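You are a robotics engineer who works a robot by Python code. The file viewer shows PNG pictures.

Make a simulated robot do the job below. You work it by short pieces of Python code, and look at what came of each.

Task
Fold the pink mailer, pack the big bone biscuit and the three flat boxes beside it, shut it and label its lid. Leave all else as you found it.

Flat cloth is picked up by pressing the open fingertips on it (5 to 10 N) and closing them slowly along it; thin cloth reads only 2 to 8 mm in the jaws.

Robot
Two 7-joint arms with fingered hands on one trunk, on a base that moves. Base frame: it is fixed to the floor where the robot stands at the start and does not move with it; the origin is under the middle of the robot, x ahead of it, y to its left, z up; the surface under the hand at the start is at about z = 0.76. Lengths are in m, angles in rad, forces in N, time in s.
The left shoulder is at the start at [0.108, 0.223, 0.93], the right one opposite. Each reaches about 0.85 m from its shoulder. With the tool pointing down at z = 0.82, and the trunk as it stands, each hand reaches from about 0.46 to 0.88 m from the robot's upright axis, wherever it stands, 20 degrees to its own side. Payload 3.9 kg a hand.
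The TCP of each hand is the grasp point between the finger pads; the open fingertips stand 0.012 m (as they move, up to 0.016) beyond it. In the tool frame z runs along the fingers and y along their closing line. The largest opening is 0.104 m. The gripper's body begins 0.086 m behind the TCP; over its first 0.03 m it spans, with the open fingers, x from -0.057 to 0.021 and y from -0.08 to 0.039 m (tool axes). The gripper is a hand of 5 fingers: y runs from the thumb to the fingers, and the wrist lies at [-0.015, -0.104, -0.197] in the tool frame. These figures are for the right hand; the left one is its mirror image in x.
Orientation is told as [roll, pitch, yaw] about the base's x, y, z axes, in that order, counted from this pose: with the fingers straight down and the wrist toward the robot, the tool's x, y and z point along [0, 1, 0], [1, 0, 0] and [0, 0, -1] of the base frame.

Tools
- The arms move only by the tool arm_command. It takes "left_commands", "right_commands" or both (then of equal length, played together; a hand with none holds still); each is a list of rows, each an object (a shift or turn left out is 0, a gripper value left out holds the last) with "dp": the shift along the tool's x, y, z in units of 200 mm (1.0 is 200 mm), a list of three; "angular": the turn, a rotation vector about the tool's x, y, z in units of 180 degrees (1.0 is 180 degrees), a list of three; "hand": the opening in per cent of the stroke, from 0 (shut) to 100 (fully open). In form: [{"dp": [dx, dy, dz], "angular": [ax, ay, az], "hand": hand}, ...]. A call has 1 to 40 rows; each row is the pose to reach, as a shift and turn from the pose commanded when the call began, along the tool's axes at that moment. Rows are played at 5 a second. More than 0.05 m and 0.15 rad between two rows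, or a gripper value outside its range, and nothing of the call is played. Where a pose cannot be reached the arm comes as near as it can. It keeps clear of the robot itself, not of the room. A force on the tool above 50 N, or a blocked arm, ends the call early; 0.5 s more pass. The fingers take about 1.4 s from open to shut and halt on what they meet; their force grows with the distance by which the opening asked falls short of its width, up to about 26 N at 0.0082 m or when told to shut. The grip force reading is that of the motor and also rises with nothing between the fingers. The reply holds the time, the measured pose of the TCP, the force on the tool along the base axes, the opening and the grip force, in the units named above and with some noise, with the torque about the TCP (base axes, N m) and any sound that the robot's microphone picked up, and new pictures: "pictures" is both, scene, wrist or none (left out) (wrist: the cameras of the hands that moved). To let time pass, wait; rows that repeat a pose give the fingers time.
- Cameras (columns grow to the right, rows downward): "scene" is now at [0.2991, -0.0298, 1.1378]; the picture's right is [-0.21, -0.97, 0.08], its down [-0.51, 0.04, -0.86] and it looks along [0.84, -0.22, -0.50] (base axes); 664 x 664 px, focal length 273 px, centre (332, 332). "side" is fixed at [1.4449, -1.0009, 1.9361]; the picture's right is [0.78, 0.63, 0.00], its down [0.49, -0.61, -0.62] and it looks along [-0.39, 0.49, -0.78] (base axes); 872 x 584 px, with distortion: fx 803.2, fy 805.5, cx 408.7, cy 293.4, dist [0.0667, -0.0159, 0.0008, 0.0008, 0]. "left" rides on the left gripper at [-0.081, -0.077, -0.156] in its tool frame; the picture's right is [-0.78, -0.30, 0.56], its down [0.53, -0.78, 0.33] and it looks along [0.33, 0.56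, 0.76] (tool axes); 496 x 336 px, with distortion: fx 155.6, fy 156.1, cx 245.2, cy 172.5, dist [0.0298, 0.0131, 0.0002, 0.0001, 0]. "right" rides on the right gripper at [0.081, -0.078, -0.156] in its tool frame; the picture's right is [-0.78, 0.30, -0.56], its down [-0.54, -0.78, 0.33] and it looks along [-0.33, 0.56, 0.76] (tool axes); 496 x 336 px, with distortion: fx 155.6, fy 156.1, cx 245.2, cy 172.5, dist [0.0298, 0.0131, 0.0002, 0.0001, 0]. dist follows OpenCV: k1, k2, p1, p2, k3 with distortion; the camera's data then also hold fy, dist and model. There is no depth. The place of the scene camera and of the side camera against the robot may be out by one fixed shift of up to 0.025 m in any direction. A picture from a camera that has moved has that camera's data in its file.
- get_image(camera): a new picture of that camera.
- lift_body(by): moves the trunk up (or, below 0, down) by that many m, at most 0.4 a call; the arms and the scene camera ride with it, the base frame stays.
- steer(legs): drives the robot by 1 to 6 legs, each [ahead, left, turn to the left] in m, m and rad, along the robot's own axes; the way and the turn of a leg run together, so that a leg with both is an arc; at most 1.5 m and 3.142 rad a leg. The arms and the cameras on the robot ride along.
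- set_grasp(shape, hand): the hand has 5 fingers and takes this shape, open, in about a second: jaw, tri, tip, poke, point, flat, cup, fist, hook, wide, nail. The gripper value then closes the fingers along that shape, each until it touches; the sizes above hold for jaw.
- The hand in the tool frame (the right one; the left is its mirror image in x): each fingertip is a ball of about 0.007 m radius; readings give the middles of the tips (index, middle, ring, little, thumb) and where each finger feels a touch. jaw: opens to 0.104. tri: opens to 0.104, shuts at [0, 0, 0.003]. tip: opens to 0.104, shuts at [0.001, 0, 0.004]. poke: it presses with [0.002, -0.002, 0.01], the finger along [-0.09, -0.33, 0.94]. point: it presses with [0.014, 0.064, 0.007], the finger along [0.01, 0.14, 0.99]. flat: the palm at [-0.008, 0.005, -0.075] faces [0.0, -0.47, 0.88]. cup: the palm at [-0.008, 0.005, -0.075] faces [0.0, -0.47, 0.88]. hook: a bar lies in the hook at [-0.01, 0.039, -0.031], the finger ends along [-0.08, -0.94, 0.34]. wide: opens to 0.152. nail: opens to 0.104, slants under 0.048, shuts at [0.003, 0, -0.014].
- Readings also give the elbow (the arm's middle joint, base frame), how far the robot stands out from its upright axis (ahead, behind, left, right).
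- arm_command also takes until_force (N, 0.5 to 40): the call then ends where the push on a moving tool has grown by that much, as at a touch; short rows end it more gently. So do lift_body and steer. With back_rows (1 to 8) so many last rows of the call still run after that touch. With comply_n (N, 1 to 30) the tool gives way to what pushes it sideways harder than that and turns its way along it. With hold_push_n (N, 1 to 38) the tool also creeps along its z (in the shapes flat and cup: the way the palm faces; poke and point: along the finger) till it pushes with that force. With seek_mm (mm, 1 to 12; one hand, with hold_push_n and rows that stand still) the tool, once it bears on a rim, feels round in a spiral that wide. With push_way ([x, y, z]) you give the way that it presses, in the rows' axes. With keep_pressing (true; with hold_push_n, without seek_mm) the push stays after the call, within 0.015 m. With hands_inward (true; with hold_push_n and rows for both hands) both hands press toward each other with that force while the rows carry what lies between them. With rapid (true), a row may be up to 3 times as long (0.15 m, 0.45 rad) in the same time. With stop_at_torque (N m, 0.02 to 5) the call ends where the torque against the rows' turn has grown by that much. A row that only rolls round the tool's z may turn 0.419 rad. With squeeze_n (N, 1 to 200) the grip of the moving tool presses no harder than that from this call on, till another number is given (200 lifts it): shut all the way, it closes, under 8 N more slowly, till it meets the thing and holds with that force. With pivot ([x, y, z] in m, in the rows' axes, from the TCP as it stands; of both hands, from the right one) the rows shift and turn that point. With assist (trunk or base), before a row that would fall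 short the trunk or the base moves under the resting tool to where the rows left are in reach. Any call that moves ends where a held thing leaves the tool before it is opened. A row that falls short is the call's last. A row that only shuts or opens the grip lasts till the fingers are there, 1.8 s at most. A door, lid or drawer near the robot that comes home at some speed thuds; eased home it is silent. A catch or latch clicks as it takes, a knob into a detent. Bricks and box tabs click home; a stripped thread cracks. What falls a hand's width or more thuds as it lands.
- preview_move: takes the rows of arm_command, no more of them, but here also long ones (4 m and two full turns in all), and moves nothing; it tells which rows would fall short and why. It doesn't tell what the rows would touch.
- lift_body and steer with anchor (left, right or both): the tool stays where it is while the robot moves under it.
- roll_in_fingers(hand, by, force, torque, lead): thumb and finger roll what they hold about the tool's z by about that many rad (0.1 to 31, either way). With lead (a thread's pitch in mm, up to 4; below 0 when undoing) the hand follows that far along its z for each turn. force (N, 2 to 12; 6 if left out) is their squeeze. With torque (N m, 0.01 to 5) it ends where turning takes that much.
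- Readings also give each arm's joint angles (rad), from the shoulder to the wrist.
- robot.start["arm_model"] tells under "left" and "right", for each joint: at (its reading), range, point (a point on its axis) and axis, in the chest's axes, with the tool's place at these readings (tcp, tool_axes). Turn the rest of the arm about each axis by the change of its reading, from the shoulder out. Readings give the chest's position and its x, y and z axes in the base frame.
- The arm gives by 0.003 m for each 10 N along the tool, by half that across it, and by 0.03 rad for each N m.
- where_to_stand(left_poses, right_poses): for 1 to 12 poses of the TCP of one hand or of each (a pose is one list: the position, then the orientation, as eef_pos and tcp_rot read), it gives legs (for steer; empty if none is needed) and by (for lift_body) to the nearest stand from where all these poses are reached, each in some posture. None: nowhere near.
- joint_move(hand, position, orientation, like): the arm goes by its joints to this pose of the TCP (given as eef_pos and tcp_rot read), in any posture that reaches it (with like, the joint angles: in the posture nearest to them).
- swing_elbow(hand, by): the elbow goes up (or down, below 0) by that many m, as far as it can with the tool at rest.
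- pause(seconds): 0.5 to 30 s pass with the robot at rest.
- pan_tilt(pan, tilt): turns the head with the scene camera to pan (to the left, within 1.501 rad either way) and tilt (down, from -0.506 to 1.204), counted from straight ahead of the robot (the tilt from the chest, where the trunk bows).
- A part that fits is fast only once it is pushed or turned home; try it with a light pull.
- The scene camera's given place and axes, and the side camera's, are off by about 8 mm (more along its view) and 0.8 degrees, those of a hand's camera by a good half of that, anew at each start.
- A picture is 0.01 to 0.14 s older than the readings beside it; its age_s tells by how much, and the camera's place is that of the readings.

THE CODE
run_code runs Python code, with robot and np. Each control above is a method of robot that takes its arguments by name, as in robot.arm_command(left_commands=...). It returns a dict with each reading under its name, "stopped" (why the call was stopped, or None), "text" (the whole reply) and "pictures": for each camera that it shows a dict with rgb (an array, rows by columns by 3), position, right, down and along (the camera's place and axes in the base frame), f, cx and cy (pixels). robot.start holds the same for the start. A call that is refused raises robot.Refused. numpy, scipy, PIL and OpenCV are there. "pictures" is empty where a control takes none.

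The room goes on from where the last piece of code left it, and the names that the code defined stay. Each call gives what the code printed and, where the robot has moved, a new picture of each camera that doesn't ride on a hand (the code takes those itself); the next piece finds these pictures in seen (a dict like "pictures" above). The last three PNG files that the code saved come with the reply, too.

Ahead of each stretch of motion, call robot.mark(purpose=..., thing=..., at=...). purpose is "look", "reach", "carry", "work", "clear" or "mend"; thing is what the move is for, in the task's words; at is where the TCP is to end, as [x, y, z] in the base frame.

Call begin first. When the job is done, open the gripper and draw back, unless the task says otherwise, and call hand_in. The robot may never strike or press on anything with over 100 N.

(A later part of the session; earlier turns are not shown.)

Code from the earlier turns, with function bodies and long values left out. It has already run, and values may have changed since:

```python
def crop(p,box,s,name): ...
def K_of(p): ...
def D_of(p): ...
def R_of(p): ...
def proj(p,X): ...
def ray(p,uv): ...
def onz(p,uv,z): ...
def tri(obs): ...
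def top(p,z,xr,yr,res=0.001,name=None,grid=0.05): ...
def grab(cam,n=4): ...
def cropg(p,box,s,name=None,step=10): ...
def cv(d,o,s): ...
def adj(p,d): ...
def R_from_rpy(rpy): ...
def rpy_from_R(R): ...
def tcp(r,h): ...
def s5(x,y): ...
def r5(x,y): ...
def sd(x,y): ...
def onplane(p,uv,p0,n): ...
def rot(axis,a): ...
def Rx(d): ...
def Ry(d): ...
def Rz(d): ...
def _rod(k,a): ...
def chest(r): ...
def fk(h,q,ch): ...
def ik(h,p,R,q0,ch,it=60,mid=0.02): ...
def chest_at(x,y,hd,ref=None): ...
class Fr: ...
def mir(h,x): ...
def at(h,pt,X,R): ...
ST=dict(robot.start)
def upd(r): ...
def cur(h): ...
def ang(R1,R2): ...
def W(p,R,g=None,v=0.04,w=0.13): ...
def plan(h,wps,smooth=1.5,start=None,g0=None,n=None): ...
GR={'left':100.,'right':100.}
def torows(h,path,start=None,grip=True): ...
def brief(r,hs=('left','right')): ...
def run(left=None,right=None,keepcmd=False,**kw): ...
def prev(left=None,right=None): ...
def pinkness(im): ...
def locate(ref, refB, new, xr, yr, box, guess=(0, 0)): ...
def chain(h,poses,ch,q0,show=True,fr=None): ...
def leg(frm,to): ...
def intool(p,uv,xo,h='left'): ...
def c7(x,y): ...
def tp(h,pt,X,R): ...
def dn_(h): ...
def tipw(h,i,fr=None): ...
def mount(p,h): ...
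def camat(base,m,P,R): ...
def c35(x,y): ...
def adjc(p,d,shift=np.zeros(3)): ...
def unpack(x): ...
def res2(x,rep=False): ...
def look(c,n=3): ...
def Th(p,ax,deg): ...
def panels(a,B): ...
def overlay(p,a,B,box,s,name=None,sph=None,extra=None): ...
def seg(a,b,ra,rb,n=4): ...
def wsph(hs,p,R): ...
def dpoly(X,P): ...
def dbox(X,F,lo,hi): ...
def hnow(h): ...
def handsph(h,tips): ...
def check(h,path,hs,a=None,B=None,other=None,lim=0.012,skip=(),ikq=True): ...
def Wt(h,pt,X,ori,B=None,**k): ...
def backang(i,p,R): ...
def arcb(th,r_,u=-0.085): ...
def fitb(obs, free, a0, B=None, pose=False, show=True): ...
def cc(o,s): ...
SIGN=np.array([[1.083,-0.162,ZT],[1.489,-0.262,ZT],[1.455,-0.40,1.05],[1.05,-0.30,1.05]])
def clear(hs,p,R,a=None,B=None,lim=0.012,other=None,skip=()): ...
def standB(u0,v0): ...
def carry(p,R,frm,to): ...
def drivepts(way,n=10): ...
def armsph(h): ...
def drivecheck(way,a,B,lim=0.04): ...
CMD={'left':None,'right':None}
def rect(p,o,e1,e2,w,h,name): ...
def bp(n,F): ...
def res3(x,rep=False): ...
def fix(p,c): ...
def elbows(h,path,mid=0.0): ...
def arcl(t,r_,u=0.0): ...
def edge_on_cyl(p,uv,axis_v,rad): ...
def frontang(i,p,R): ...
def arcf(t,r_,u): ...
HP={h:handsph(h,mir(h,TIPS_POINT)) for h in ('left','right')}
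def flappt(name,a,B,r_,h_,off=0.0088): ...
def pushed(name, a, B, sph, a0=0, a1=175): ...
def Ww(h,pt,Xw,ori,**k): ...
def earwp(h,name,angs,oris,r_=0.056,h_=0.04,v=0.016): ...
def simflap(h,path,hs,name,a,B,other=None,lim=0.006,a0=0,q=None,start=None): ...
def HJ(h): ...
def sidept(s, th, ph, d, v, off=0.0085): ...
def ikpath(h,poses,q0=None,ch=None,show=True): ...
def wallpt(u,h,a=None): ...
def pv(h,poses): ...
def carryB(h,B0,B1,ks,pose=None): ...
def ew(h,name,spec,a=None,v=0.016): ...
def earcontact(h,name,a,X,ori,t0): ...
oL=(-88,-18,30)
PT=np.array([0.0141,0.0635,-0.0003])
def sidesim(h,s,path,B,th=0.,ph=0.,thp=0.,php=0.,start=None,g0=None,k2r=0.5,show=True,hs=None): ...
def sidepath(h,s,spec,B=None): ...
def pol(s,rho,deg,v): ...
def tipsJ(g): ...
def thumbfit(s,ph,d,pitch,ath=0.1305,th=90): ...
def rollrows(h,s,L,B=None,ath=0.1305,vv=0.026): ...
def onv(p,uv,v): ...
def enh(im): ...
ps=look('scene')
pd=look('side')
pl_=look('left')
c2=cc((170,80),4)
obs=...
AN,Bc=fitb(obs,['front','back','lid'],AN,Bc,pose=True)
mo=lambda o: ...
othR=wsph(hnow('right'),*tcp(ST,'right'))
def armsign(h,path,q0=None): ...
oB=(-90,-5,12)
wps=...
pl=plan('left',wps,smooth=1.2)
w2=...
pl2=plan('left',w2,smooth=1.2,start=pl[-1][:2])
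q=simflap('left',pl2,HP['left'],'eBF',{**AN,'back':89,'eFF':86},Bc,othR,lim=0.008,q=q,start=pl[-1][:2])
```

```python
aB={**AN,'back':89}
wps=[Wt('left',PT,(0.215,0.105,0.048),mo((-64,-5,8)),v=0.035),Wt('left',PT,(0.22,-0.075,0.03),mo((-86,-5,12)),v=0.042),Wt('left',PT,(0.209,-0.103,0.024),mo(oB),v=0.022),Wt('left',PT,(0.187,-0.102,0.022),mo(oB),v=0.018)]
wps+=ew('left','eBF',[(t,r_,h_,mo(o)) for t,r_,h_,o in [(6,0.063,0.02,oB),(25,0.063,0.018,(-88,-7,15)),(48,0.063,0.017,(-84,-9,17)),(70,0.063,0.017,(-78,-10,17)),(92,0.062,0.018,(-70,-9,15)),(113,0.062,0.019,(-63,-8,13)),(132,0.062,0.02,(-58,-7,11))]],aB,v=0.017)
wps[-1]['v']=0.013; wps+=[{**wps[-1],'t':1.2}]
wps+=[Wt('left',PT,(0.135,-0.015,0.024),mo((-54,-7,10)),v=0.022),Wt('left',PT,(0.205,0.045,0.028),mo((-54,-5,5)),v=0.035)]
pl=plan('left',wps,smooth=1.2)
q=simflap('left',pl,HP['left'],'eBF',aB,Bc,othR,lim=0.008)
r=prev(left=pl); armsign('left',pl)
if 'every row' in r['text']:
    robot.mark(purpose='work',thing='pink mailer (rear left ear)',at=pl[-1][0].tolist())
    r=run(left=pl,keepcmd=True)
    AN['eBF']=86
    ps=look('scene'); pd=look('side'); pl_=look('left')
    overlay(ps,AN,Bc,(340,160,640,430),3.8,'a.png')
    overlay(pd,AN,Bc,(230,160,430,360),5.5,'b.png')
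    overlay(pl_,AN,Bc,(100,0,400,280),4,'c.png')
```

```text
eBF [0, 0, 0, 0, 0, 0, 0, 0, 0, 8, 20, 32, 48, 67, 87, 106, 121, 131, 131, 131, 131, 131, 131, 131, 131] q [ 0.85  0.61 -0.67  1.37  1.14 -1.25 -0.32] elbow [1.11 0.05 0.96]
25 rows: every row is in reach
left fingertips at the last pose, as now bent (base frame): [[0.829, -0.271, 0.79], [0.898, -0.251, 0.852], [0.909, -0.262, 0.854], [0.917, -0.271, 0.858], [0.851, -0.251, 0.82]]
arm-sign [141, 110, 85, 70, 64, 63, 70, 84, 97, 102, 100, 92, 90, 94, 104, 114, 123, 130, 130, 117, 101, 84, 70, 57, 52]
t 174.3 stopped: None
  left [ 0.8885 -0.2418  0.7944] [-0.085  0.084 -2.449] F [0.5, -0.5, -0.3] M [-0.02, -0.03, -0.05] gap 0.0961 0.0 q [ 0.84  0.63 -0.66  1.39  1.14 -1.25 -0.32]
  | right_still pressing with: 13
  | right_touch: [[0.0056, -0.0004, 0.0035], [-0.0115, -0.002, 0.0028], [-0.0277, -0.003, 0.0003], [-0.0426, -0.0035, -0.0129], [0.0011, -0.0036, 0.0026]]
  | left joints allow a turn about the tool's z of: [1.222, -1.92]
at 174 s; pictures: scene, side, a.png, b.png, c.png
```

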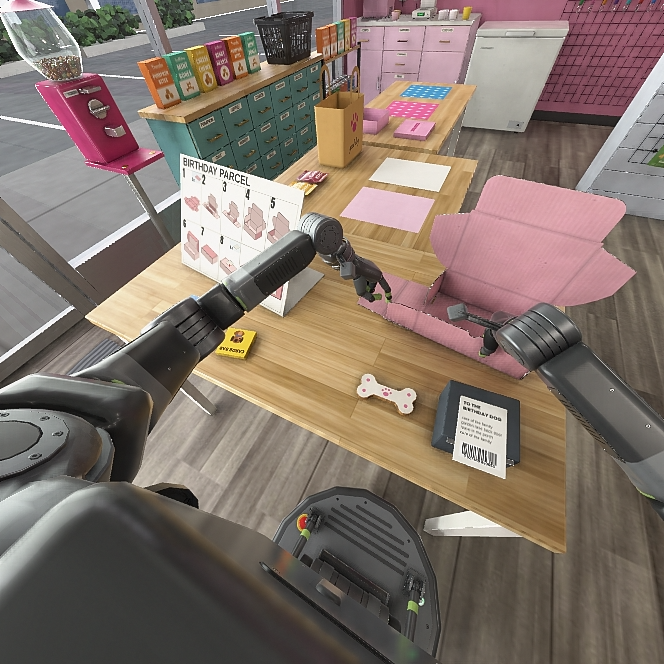

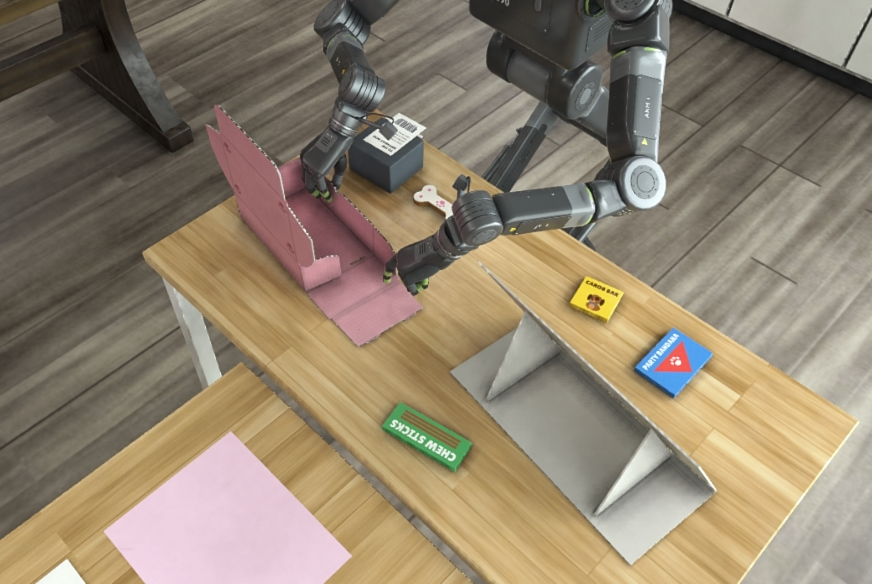

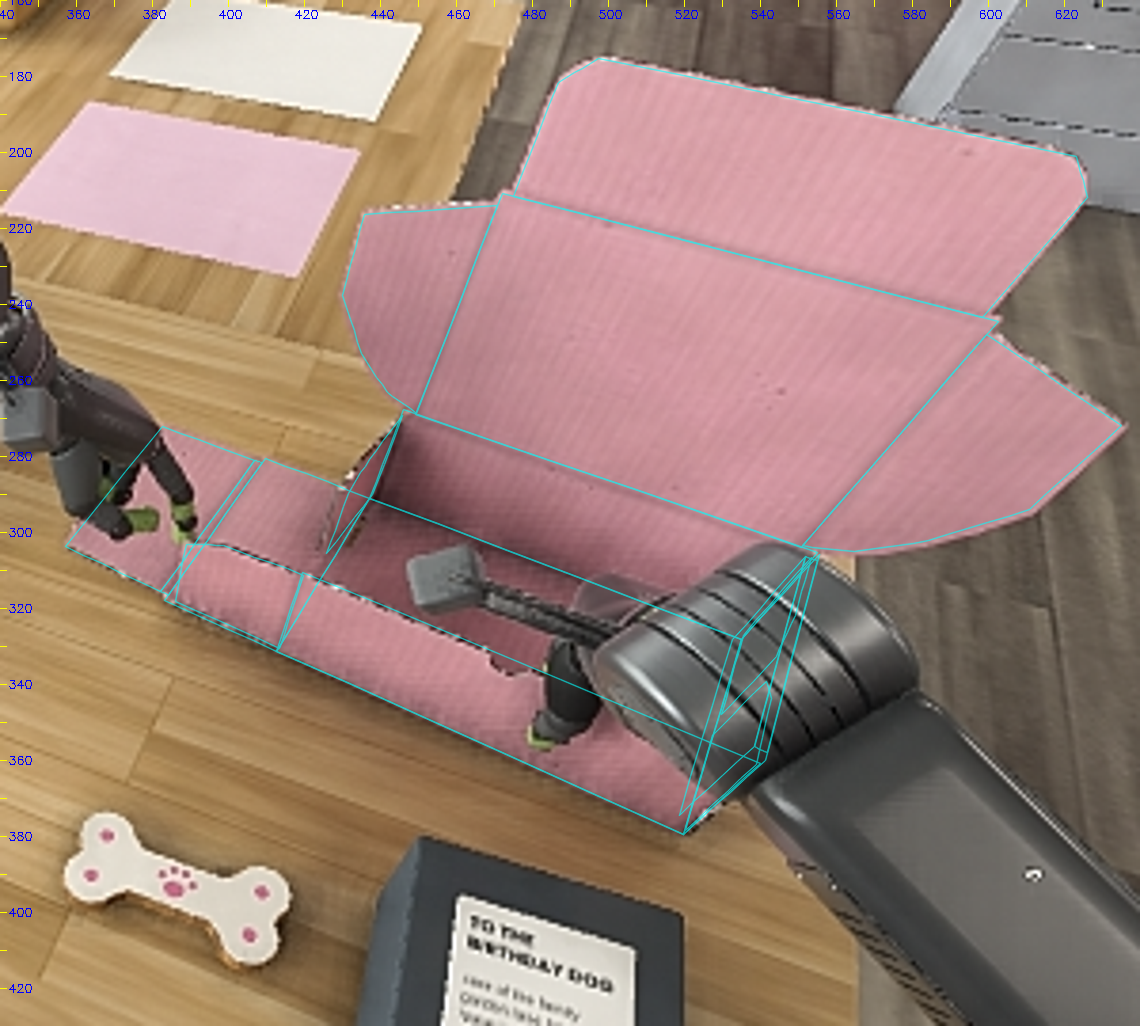

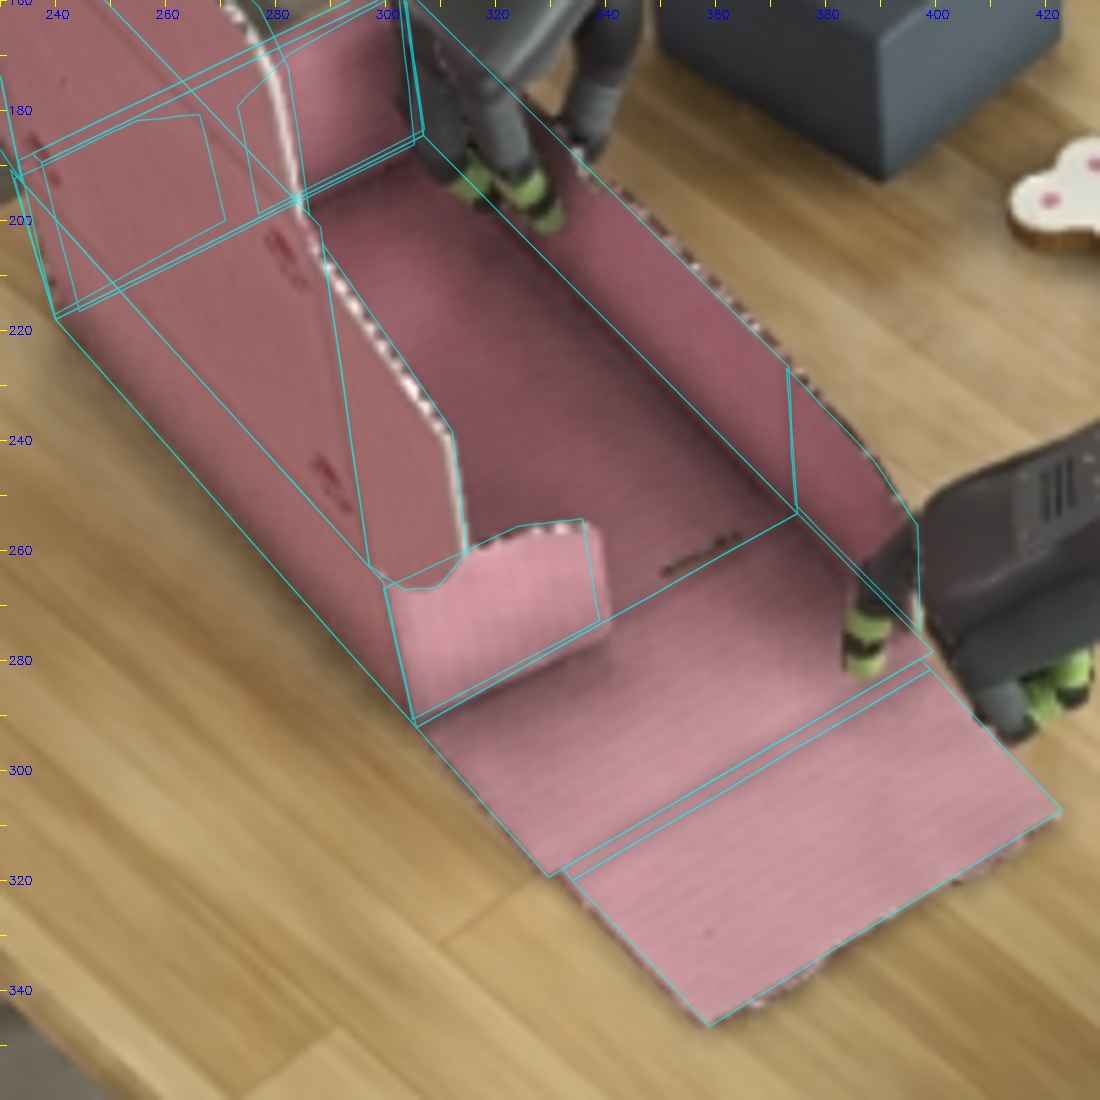

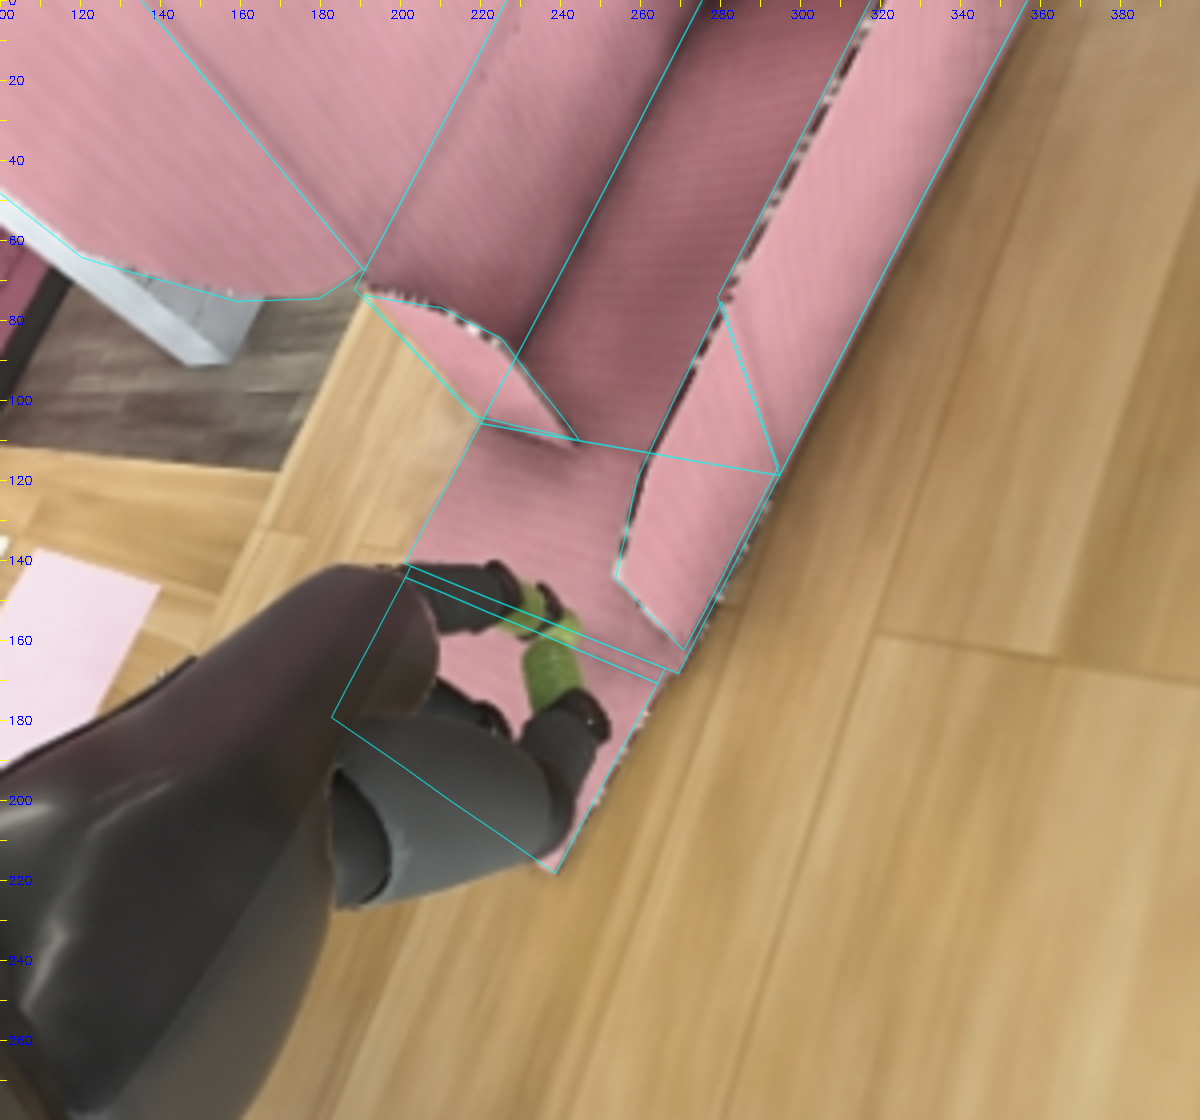

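```python
AN['eBF']=83
wps=[Wt('left',PT,(0.212,0.085,0.028),mo((-54,-5,5)),v=0.03),Wt('left',PT,(0.2,0.1,0.027),mo((-52,-5,5)),v=0.02)]
wps+=ew('left','eFF',[(t,r_,h_,mo(o)) for t,r_,h_,o in [(0,0.062,0.024,(-50,-5,5)),(22,0.062,0.024,(-45,-5,5)),(46,0.062,0.026,(-38,-5,5)),(70,0.062,0.028,(-30,-6,3)),(92,0.062,0.03,(-22,-7,2)),(113,0.062,0.031,(-16,-8,0)),(133,0.062,0.031,(-13,-8,0))]],AN,v=0.018)
wps[-1]['v']=0.013; wps+=[{**wps[-1],'t':1.2}]
oI=(-82,32,0)
wps+=[Wt('left',PT,(0.138,0.025,0.036),mo((-22,-6,0)),v=0.022),Wt('left',PT,(0.215,0.075,0.04),mo((-58,14,0)),v=0.035,w=0.14),Wt('left',PT,(0.247,0.105,0.02),mo(oI),v=0.03,w=0.14)]
pl=plan('left',wps,smooth=1.2)
q=simflap('left',pl,HP['left'],'eFF',AN,Bc,othR,lim=0.008); armsign('left',pl)
r=prev(left=pl)
# offline: lift with the index, then roll
def polv(rho,deg,v): return pol(1,rho,deg,v)
w3=[Wt('left',PT,(0.247,0.038,0.014),mo(oI),v=0.02),Wt('left',PT,polv(0.128,22,0.038),mo((-74,32,0)),v=0.022),Wt('left',PT,polv(0.127,42,0.038),mo((-55,30,0)),v=0.022,w=0.14),Wt('left',PT,polv(0.126,62,0.038),mo((-34,26,0)),v=0.022,w=0.14),Wt('left',PT,polv(0.125,80,0.038),mo((-14,22,0)),v=0.022,w=0.14),Wt('left',PT,polv(0.125,92,0.038),mo((-3,20,0)),v=0.02,w=0.14)]
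p3=plan('left',w3,smooth=1.2,start=pl[-1][:2])
q2=armsign('left',p3,q); print([clear(HP['left'],p,R,None,Bc,0.012,othR) for p,R,g in p3]); print(np.round(q2,2))
p4=rollrows('left',1,[(40,70,20,0.044),(63,54,20,0.043),(89,42,20,0.0412),(114,42,16,None),(137,34,10,None),(165,18,0,None),(175,11.6,22,0.041)],vv=0.036)
armsign('left',p4,q2); print([clear(HJ('left')(g),p,R,None,Bc,0.012,othR) for p,R,g in p4]); ikpath('left',[(p,R) for p,R,g in p4],q2)
```

```text
13 133 {'eBF': ('ring1', 5)}
    26 133 {'table': ('th2', 7)}
eFF [0, 0, 0, 1, 13, 27, 40, 54, 68, 82, 97, 113, 126, 133, 133, 133, 133, 133, 133, 133, 133, 133, 133, 133, 133, 133, 133] q [-0.04  0.51 -0.17  1.9   0.35 -0.47  0.14] elbow [1.13 0.27 0.85]
arm-sign [54, 65, 76, 78, 68, 60, 56, 59, 68, 80, 96, 111, 122, 127, 123, 105, 86, 70, 61, 56, 59, 71, 89, 108, 126, 142, 149]
27 rows: every row is in reach
left fingertips at the last pose, as now bent (base frame): [[0.884, -0.223, 0.782], [0.94, -0.148, 0.793], [0.955, -0.15, 0.796], [0.968, -0.152, 0.8], [0.896, -0.182, 0.787]]
arm-sign [143, 130, 117, 105, 95, 84, 68, 51, 34, 17, 1, -9, -5, 4, 25, 35]
[{'table': ('th2', 7)}, {'table': ('th2', 5)}, {'table': ('th2', 3)}, {'table': ('th2', 3)}, {}, {}, {}, {}, {}, {'sign': ('wrist', 12)}, {'sign': ('wrist', -3)}, {'sign': ('wrist', -13)}, {'sign': ('wrist', -9)}, {'sign': ('wrist', 8)}, {}, {}]
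[ 1.31  0.31 -0.94  0.47  1.96 -1.51 -1.6 ]
40 70 0.044 [0.1805 0.03   0.0952] | 63 54 0.043 [0.1511 0.03   0.0883] | 89 42 0.0412 [0.1317 0.03   0.0739] | 114 42 0.0426 [0.1308 0.03   0.058 ] | 137 34 0.0422 [0.1307 0.03   0.0489] | 165 18 0.0408 [0.1305 0.03   0.0441] | 175 11.6 0.041 [0.1289 0.03   0.0304] | 
arm-sign [68, 86, 98, 108, 118, 135, 96]
[{}, {}, {}, {}, {}, {}, {}]
   e 0.000 an 0.00 [ 1.31  0.27 -0.94  0.53  1.94 -1.51 -1.55] margin 0.50 j3 elb [ 0.99 -0.03  1.04] wr [ 0.92 -0.32  1.03]
   e 0.000 an 0.00 [ 1.28  0.24 -0.93  0.55  1.92 -1.47 -1.54] margin 0.51 j3 elb [ 0.99 -0.03  1.04] wr [ 0.9  -0.32  1.02]
   e 0.000 an 0.00 [ 1.26  0.2  -0.92  0.52  1.9  -1.45 -1.56] margin 0.48 j3 elb [ 0.97 -0.03  1.03] wr [ 0.88 -0.32  1.  ]
   e 0.000 an 0.00 [ 1.26  0.18 -0.94  0.51  1.84 -1.42 -1.55] margin 0.48 j3 elb [ 0.97 -0.03  1.03] wr [ 0.87 -0.31  0.99]
   e 0.000 an 0.00 [ 1.27  0.18 -0.99  0.54  1.77 -1.4  -1.5 ] margin 0.50 j3 elb [ 0.96 -0.03  1.03] wr [ 0.86 -0.31  0.99]
   e 0.000 an 0.00 [ 1.29  0.17 -1.08  0.59  1.66 -1.38 -1.4 ] margin 0.56 j3 elb [ 0.96 -0.03  1.03] wr [ 0.83 -0.3   1.01]
   e 0.003 an 0.01 [ 1.24  0.09 -0.57  0.22  1.59 -1.52 -1.79] margin 0.19 j3 elb [ 0.94 -0.03  1.03] wr [ 0.9  -0.32  0.95]
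at 174 s; pictures: scene, side
```

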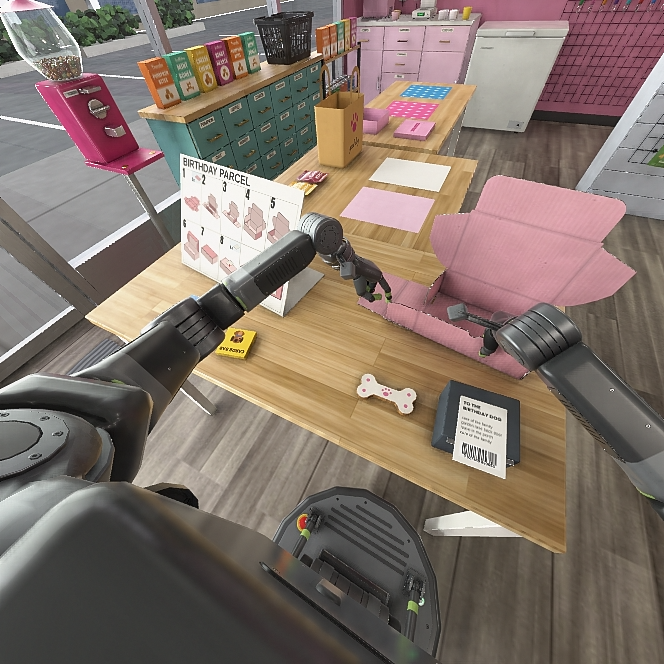

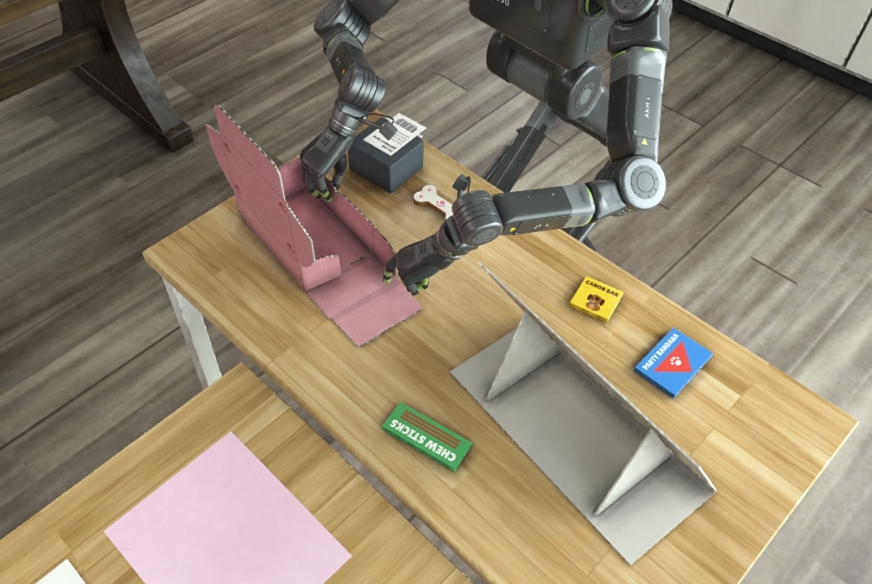

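```python
Bn=Fr(np.array([0.615,-0.256,Bc.c[2]]),-0.03)
oI=(-84,28,0)
wps=wps[:-2]+[Wt('left',PT,(0.205,0.085,0.04),mo((-58,10,0)),v=0.035,w=0.14),Wt('left',PT,(0.247,0.112,0.018),mo(oI),B=Bn,v=0.03,w=0.14)]
pl=plan('left',wps,smooth=1.2)
q=simflap('left',pl,HP['left'],'eFF',AN,Bc,othR,lim=0.008); armsign('left',pl); check('left',pl[-3:],HP['left'],None,Bc,None,lim=0.015)
r=prev(left=pl)
if 'every row' in r['text']:
    robot.mark(purpose='work',thing='pink mailer (front left ear)',at=pl[-1][0].tolist())
    r=run(left=pl,keepcmd=True)
    AN['eFF']=85
    ps=look('scene'); pd=look('side'); pl_=look('left')
    overlay(ps,AN,Bc,(340,160,640,430),3.8,'a.png')
    overlay(pd,AN,Bc,(230,160,500,360),4.3,'b.png')
    overlay(pl_,AN,Bc,(100,0,400,280),4,'c.png')
```

```text
12 128 {'eBF': ('ring1', 8)}
    13 133 {'eBF': ('ring1', 5)}
eFF [0, 0, 0, 1, 14, 28, 41, 55, 69, 84, 99, 115, 128, 133, 133, 133, 133, 133, 133, 133, 133, 133, 133, 133, 133, 133, 133, 133] q [-0.24  0.33 -0.26  2.17 -0.32 -0.76  0.6 ] elbow [1.08 0.34 0.83]
arm-sign [54, 65, 76, 77, 67, 59, 56, 60, 69, 82, 98, 113, 123, 127, 120, 101, 83, 71, 66, 67, 77, 96, 126, 158, 189, 220, 249, 261]
    left 1 {'table': ('th2', 13)}
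    left 2 {'table': ('th2', 10)}
    left 3 rows, end q [-0.21  0.41 -0.32  2.17 -0.37 -0.79  0.73] elbow [1.1  0.33 0.84]
28 rows: every row is in reach
left fingertips at the last pose, as now bent (base frame): [[0.866, -0.152, 0.779], [0.902, -0.066, 0.797], [0.917, -0.065, 0.8], [0.93, -0.063, 0.804], [0.868, -0.11, 0.788]]
t 181.1 stopped: None
  left [ 0.8879 -0.0983  0.7492] [-0.003 -0.493 -1.703] F [0.6, -0.4, 0.3] M [0.01, 0.0, 0.01] gap 0.0961 0.0 q [-0.26  0.27 -0.21  2.16 -0.29 -0.71  0.52]
  | right_still pressing with: 13
  | right_touch: [[0.0069, 0.0003, 0.0038], [-0.011, -0.0022, 0.0035], [-0.0284, -0.0033, 0.0002], [-0.0422, -0.0039, -0.0129], [0.0004, -0.0044, 0.0026]]
  | left joints allow a turn about the tool's z of: [5.236, -0.349]
at 181 s; pictures: scene, side, a.png, b.png, c.png
```

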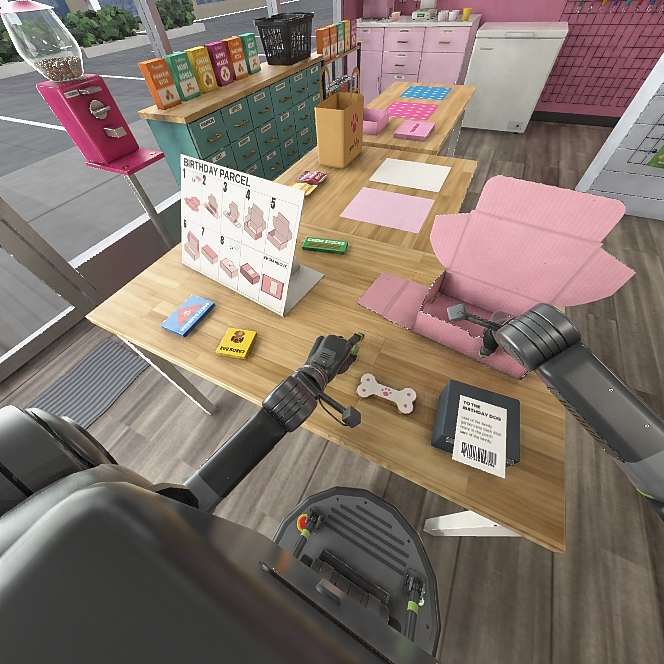

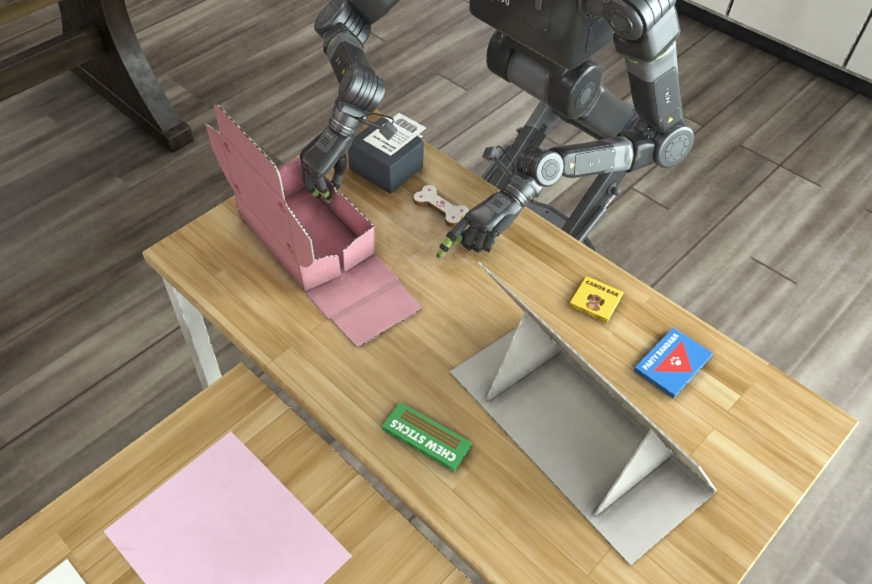

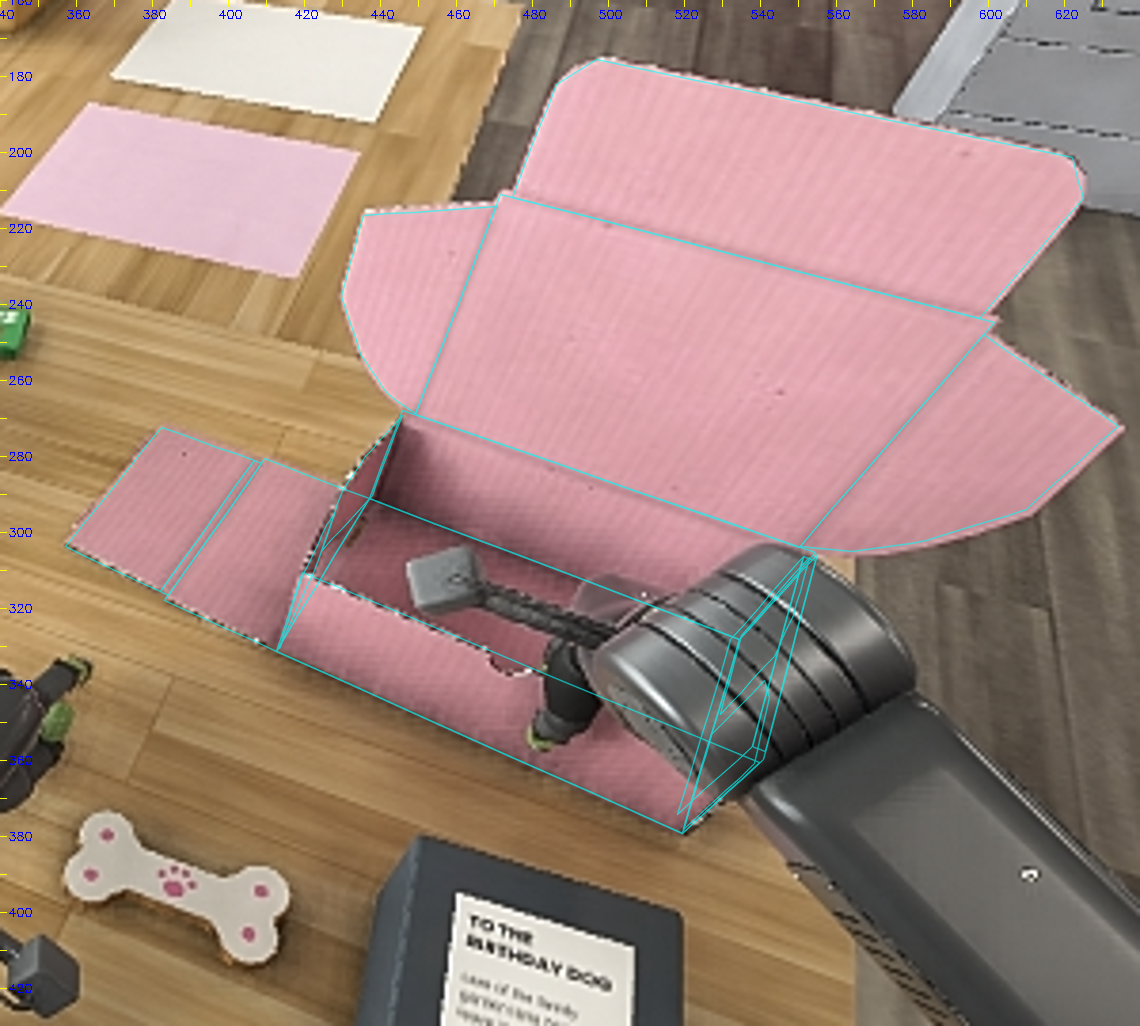

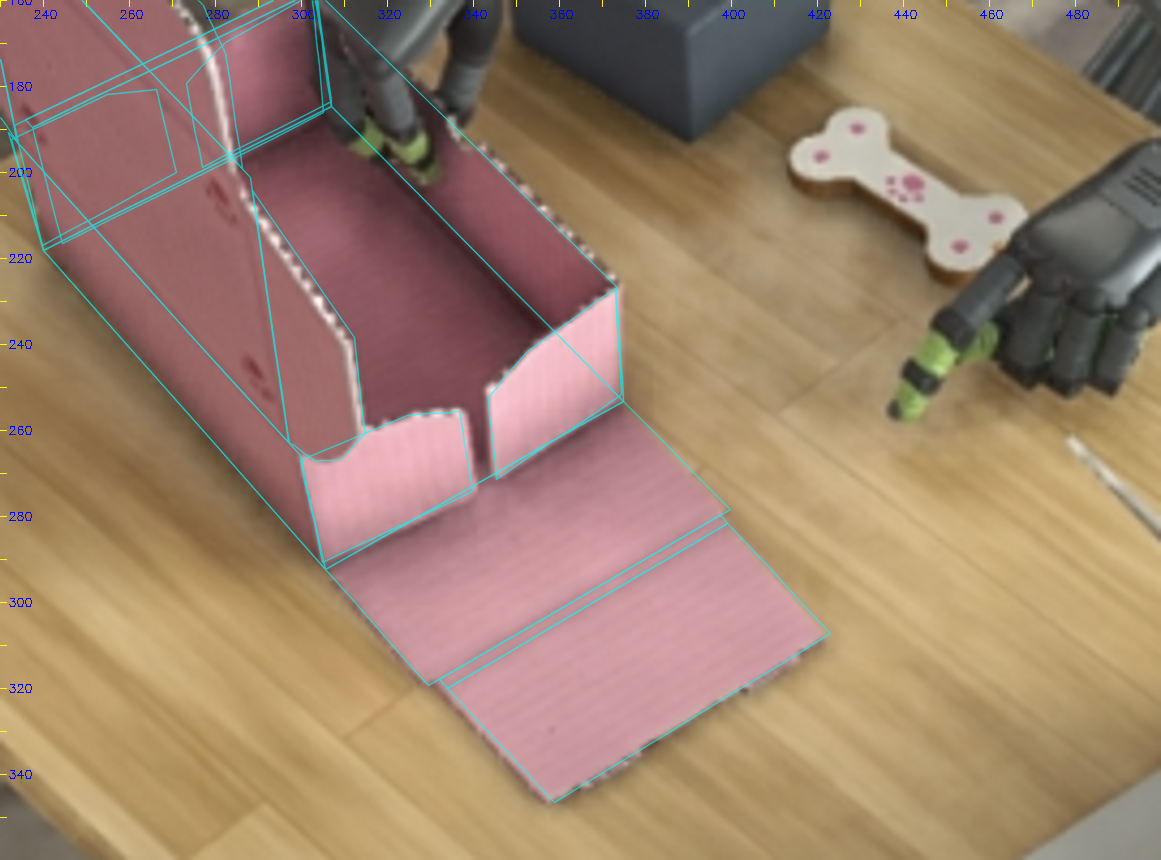

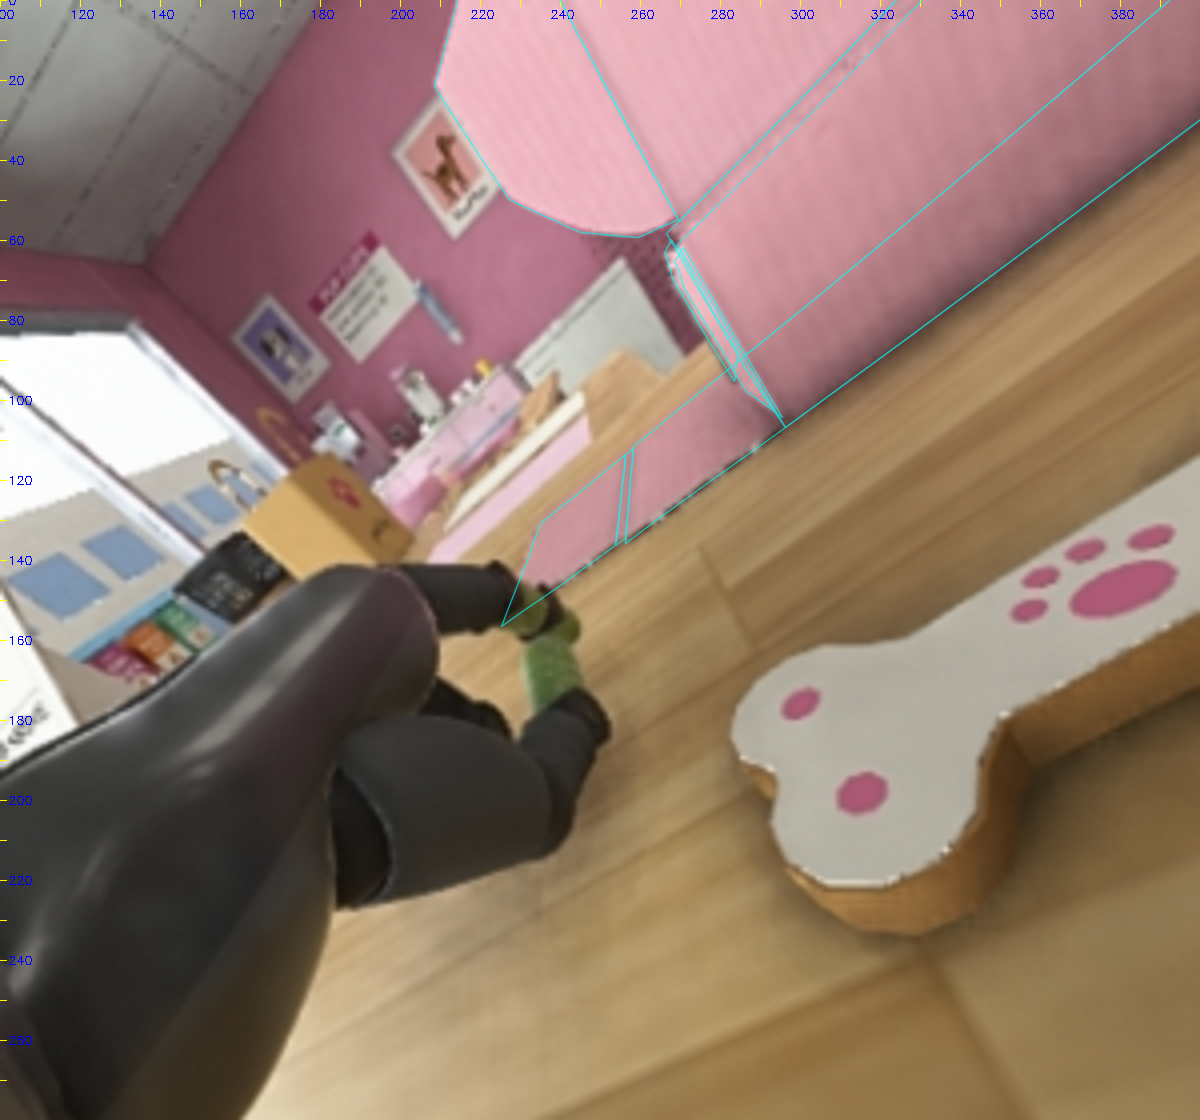

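```python
ps_items,pd_items=ps,pd
class Fr3:
    def __init__(s,B,tilt):
        s.B=B; s.tilt=tilt; Rz=rot([0,0,1],B.yaw); s.M=Rz@rot([1,0,0],np.radians(tilt)); piv=np.array([0,-0.0815,-0.002]); s.c=B.w(piv)-s.M@piv; s.yaw=B.yaw
    def w(s,X): return np.asarray(X,float)@s.M.T+s.c
    def l(s,X): return (np.asarray(X,float)-s.c)@s.M
CMD['right']=None; GR['right']=0
p0,R0_=cur('right'); F0=Fr3(Bc,0); pl0=F0.l(p0); Rl0=F0.M.T@R0_
def rpose(B,tilt,tw=0,dz=0):
    F=Fr3(B,tilt); return (F.w(pl0)+[0,0,dz],rot([0,0,1],np.radians(tw))@F.M@Rl0,0.0)
def mixB(B0,B1,k): return Fr(B0.c+(B1.c-B0.c)*k,B0.yaw+(B1.yaw-B0.yaw)*k)
N=9; ss=lambda x:(lambda x:x*x*(3-2*x))(np.clip(x,0,1))
pr=[rpose(mixB(Bc,Bn,ss((i-1.5)/(N-1.5))),20*ss((i+0.5)/(N+0.5)),3*ss((i-1.5)/(N-1.5)),0.004*min(1,i/2)) for i in range(1,N+1)]
othL=wsph(HP['left'],*tcp(ST,'left'))
check('right',pr,hnow('right'),None,Bc,othL,lim=0.015)
print(clear(HP['left'],*tcp(ST,'left'),AN,Fr3(Bn,20),0.03))
r=prev(right=pr)
if 'every row' in r['text']:
    robot.mark(purpose='work',thing='pink mailer (tilt it to lift the left side panel)',at=pr[-1][0].tolist())
    r=run(right=pr,keepcmd=True)
    ps=look('scene'); pd=look('side'); pl_=look('left')
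    overlay(ps,AN,Fr3(Bn,20),(320,140,640,430),3.6,'a.png')
    overlay(pd,AN,Fr3(Bn,20),(160,100,500,360),3.4,'b.png')
    overlay(pl_,AN,Fr3(Bn,20),(100,0,400,280),4,'c.png')
```

```text
right 9 rows, end q [ 1.22  0.37 -1.08  1.36  0.95 -1.51  0.61] elbow [0.38 0.08 1.02]
{'table': ('th2', 8)}
9 rows: every row is in reach
right fingertips at the last pose, as now bent (base frame): [[0.591, -0.201, 0.844], [0.573, -0.202, 0.845], [0.556, -0.203, 0.848], [0.542, -0.207, 0.86], [0.583, -0.191, 0.85]]
t 183.3 stopped: None
  right [ 0.5825 -0.1991  0.8494] [ 0.025  0.333 -1.484] F [-0.2, 0.6, -0.4] M [-0.06, -0.04, 0.0] gap 0.0 25.7 q [ 1.12  0.32 -0.92  1.36  0.82 -1.59  0.55]
  | right_touch: [[0.0056, 0.0, 0.0043], [-0.011, -0.0026, 0.0037], [-0.027, -0.0036, -0.0003], -, [-0.0005, -0.0042, 0.0022]]
  | right joints allow a turn about the tool's z of: [1.571, -1.396]
at 183 s; pictures: scene, side, a.png, b.png, c.png
```

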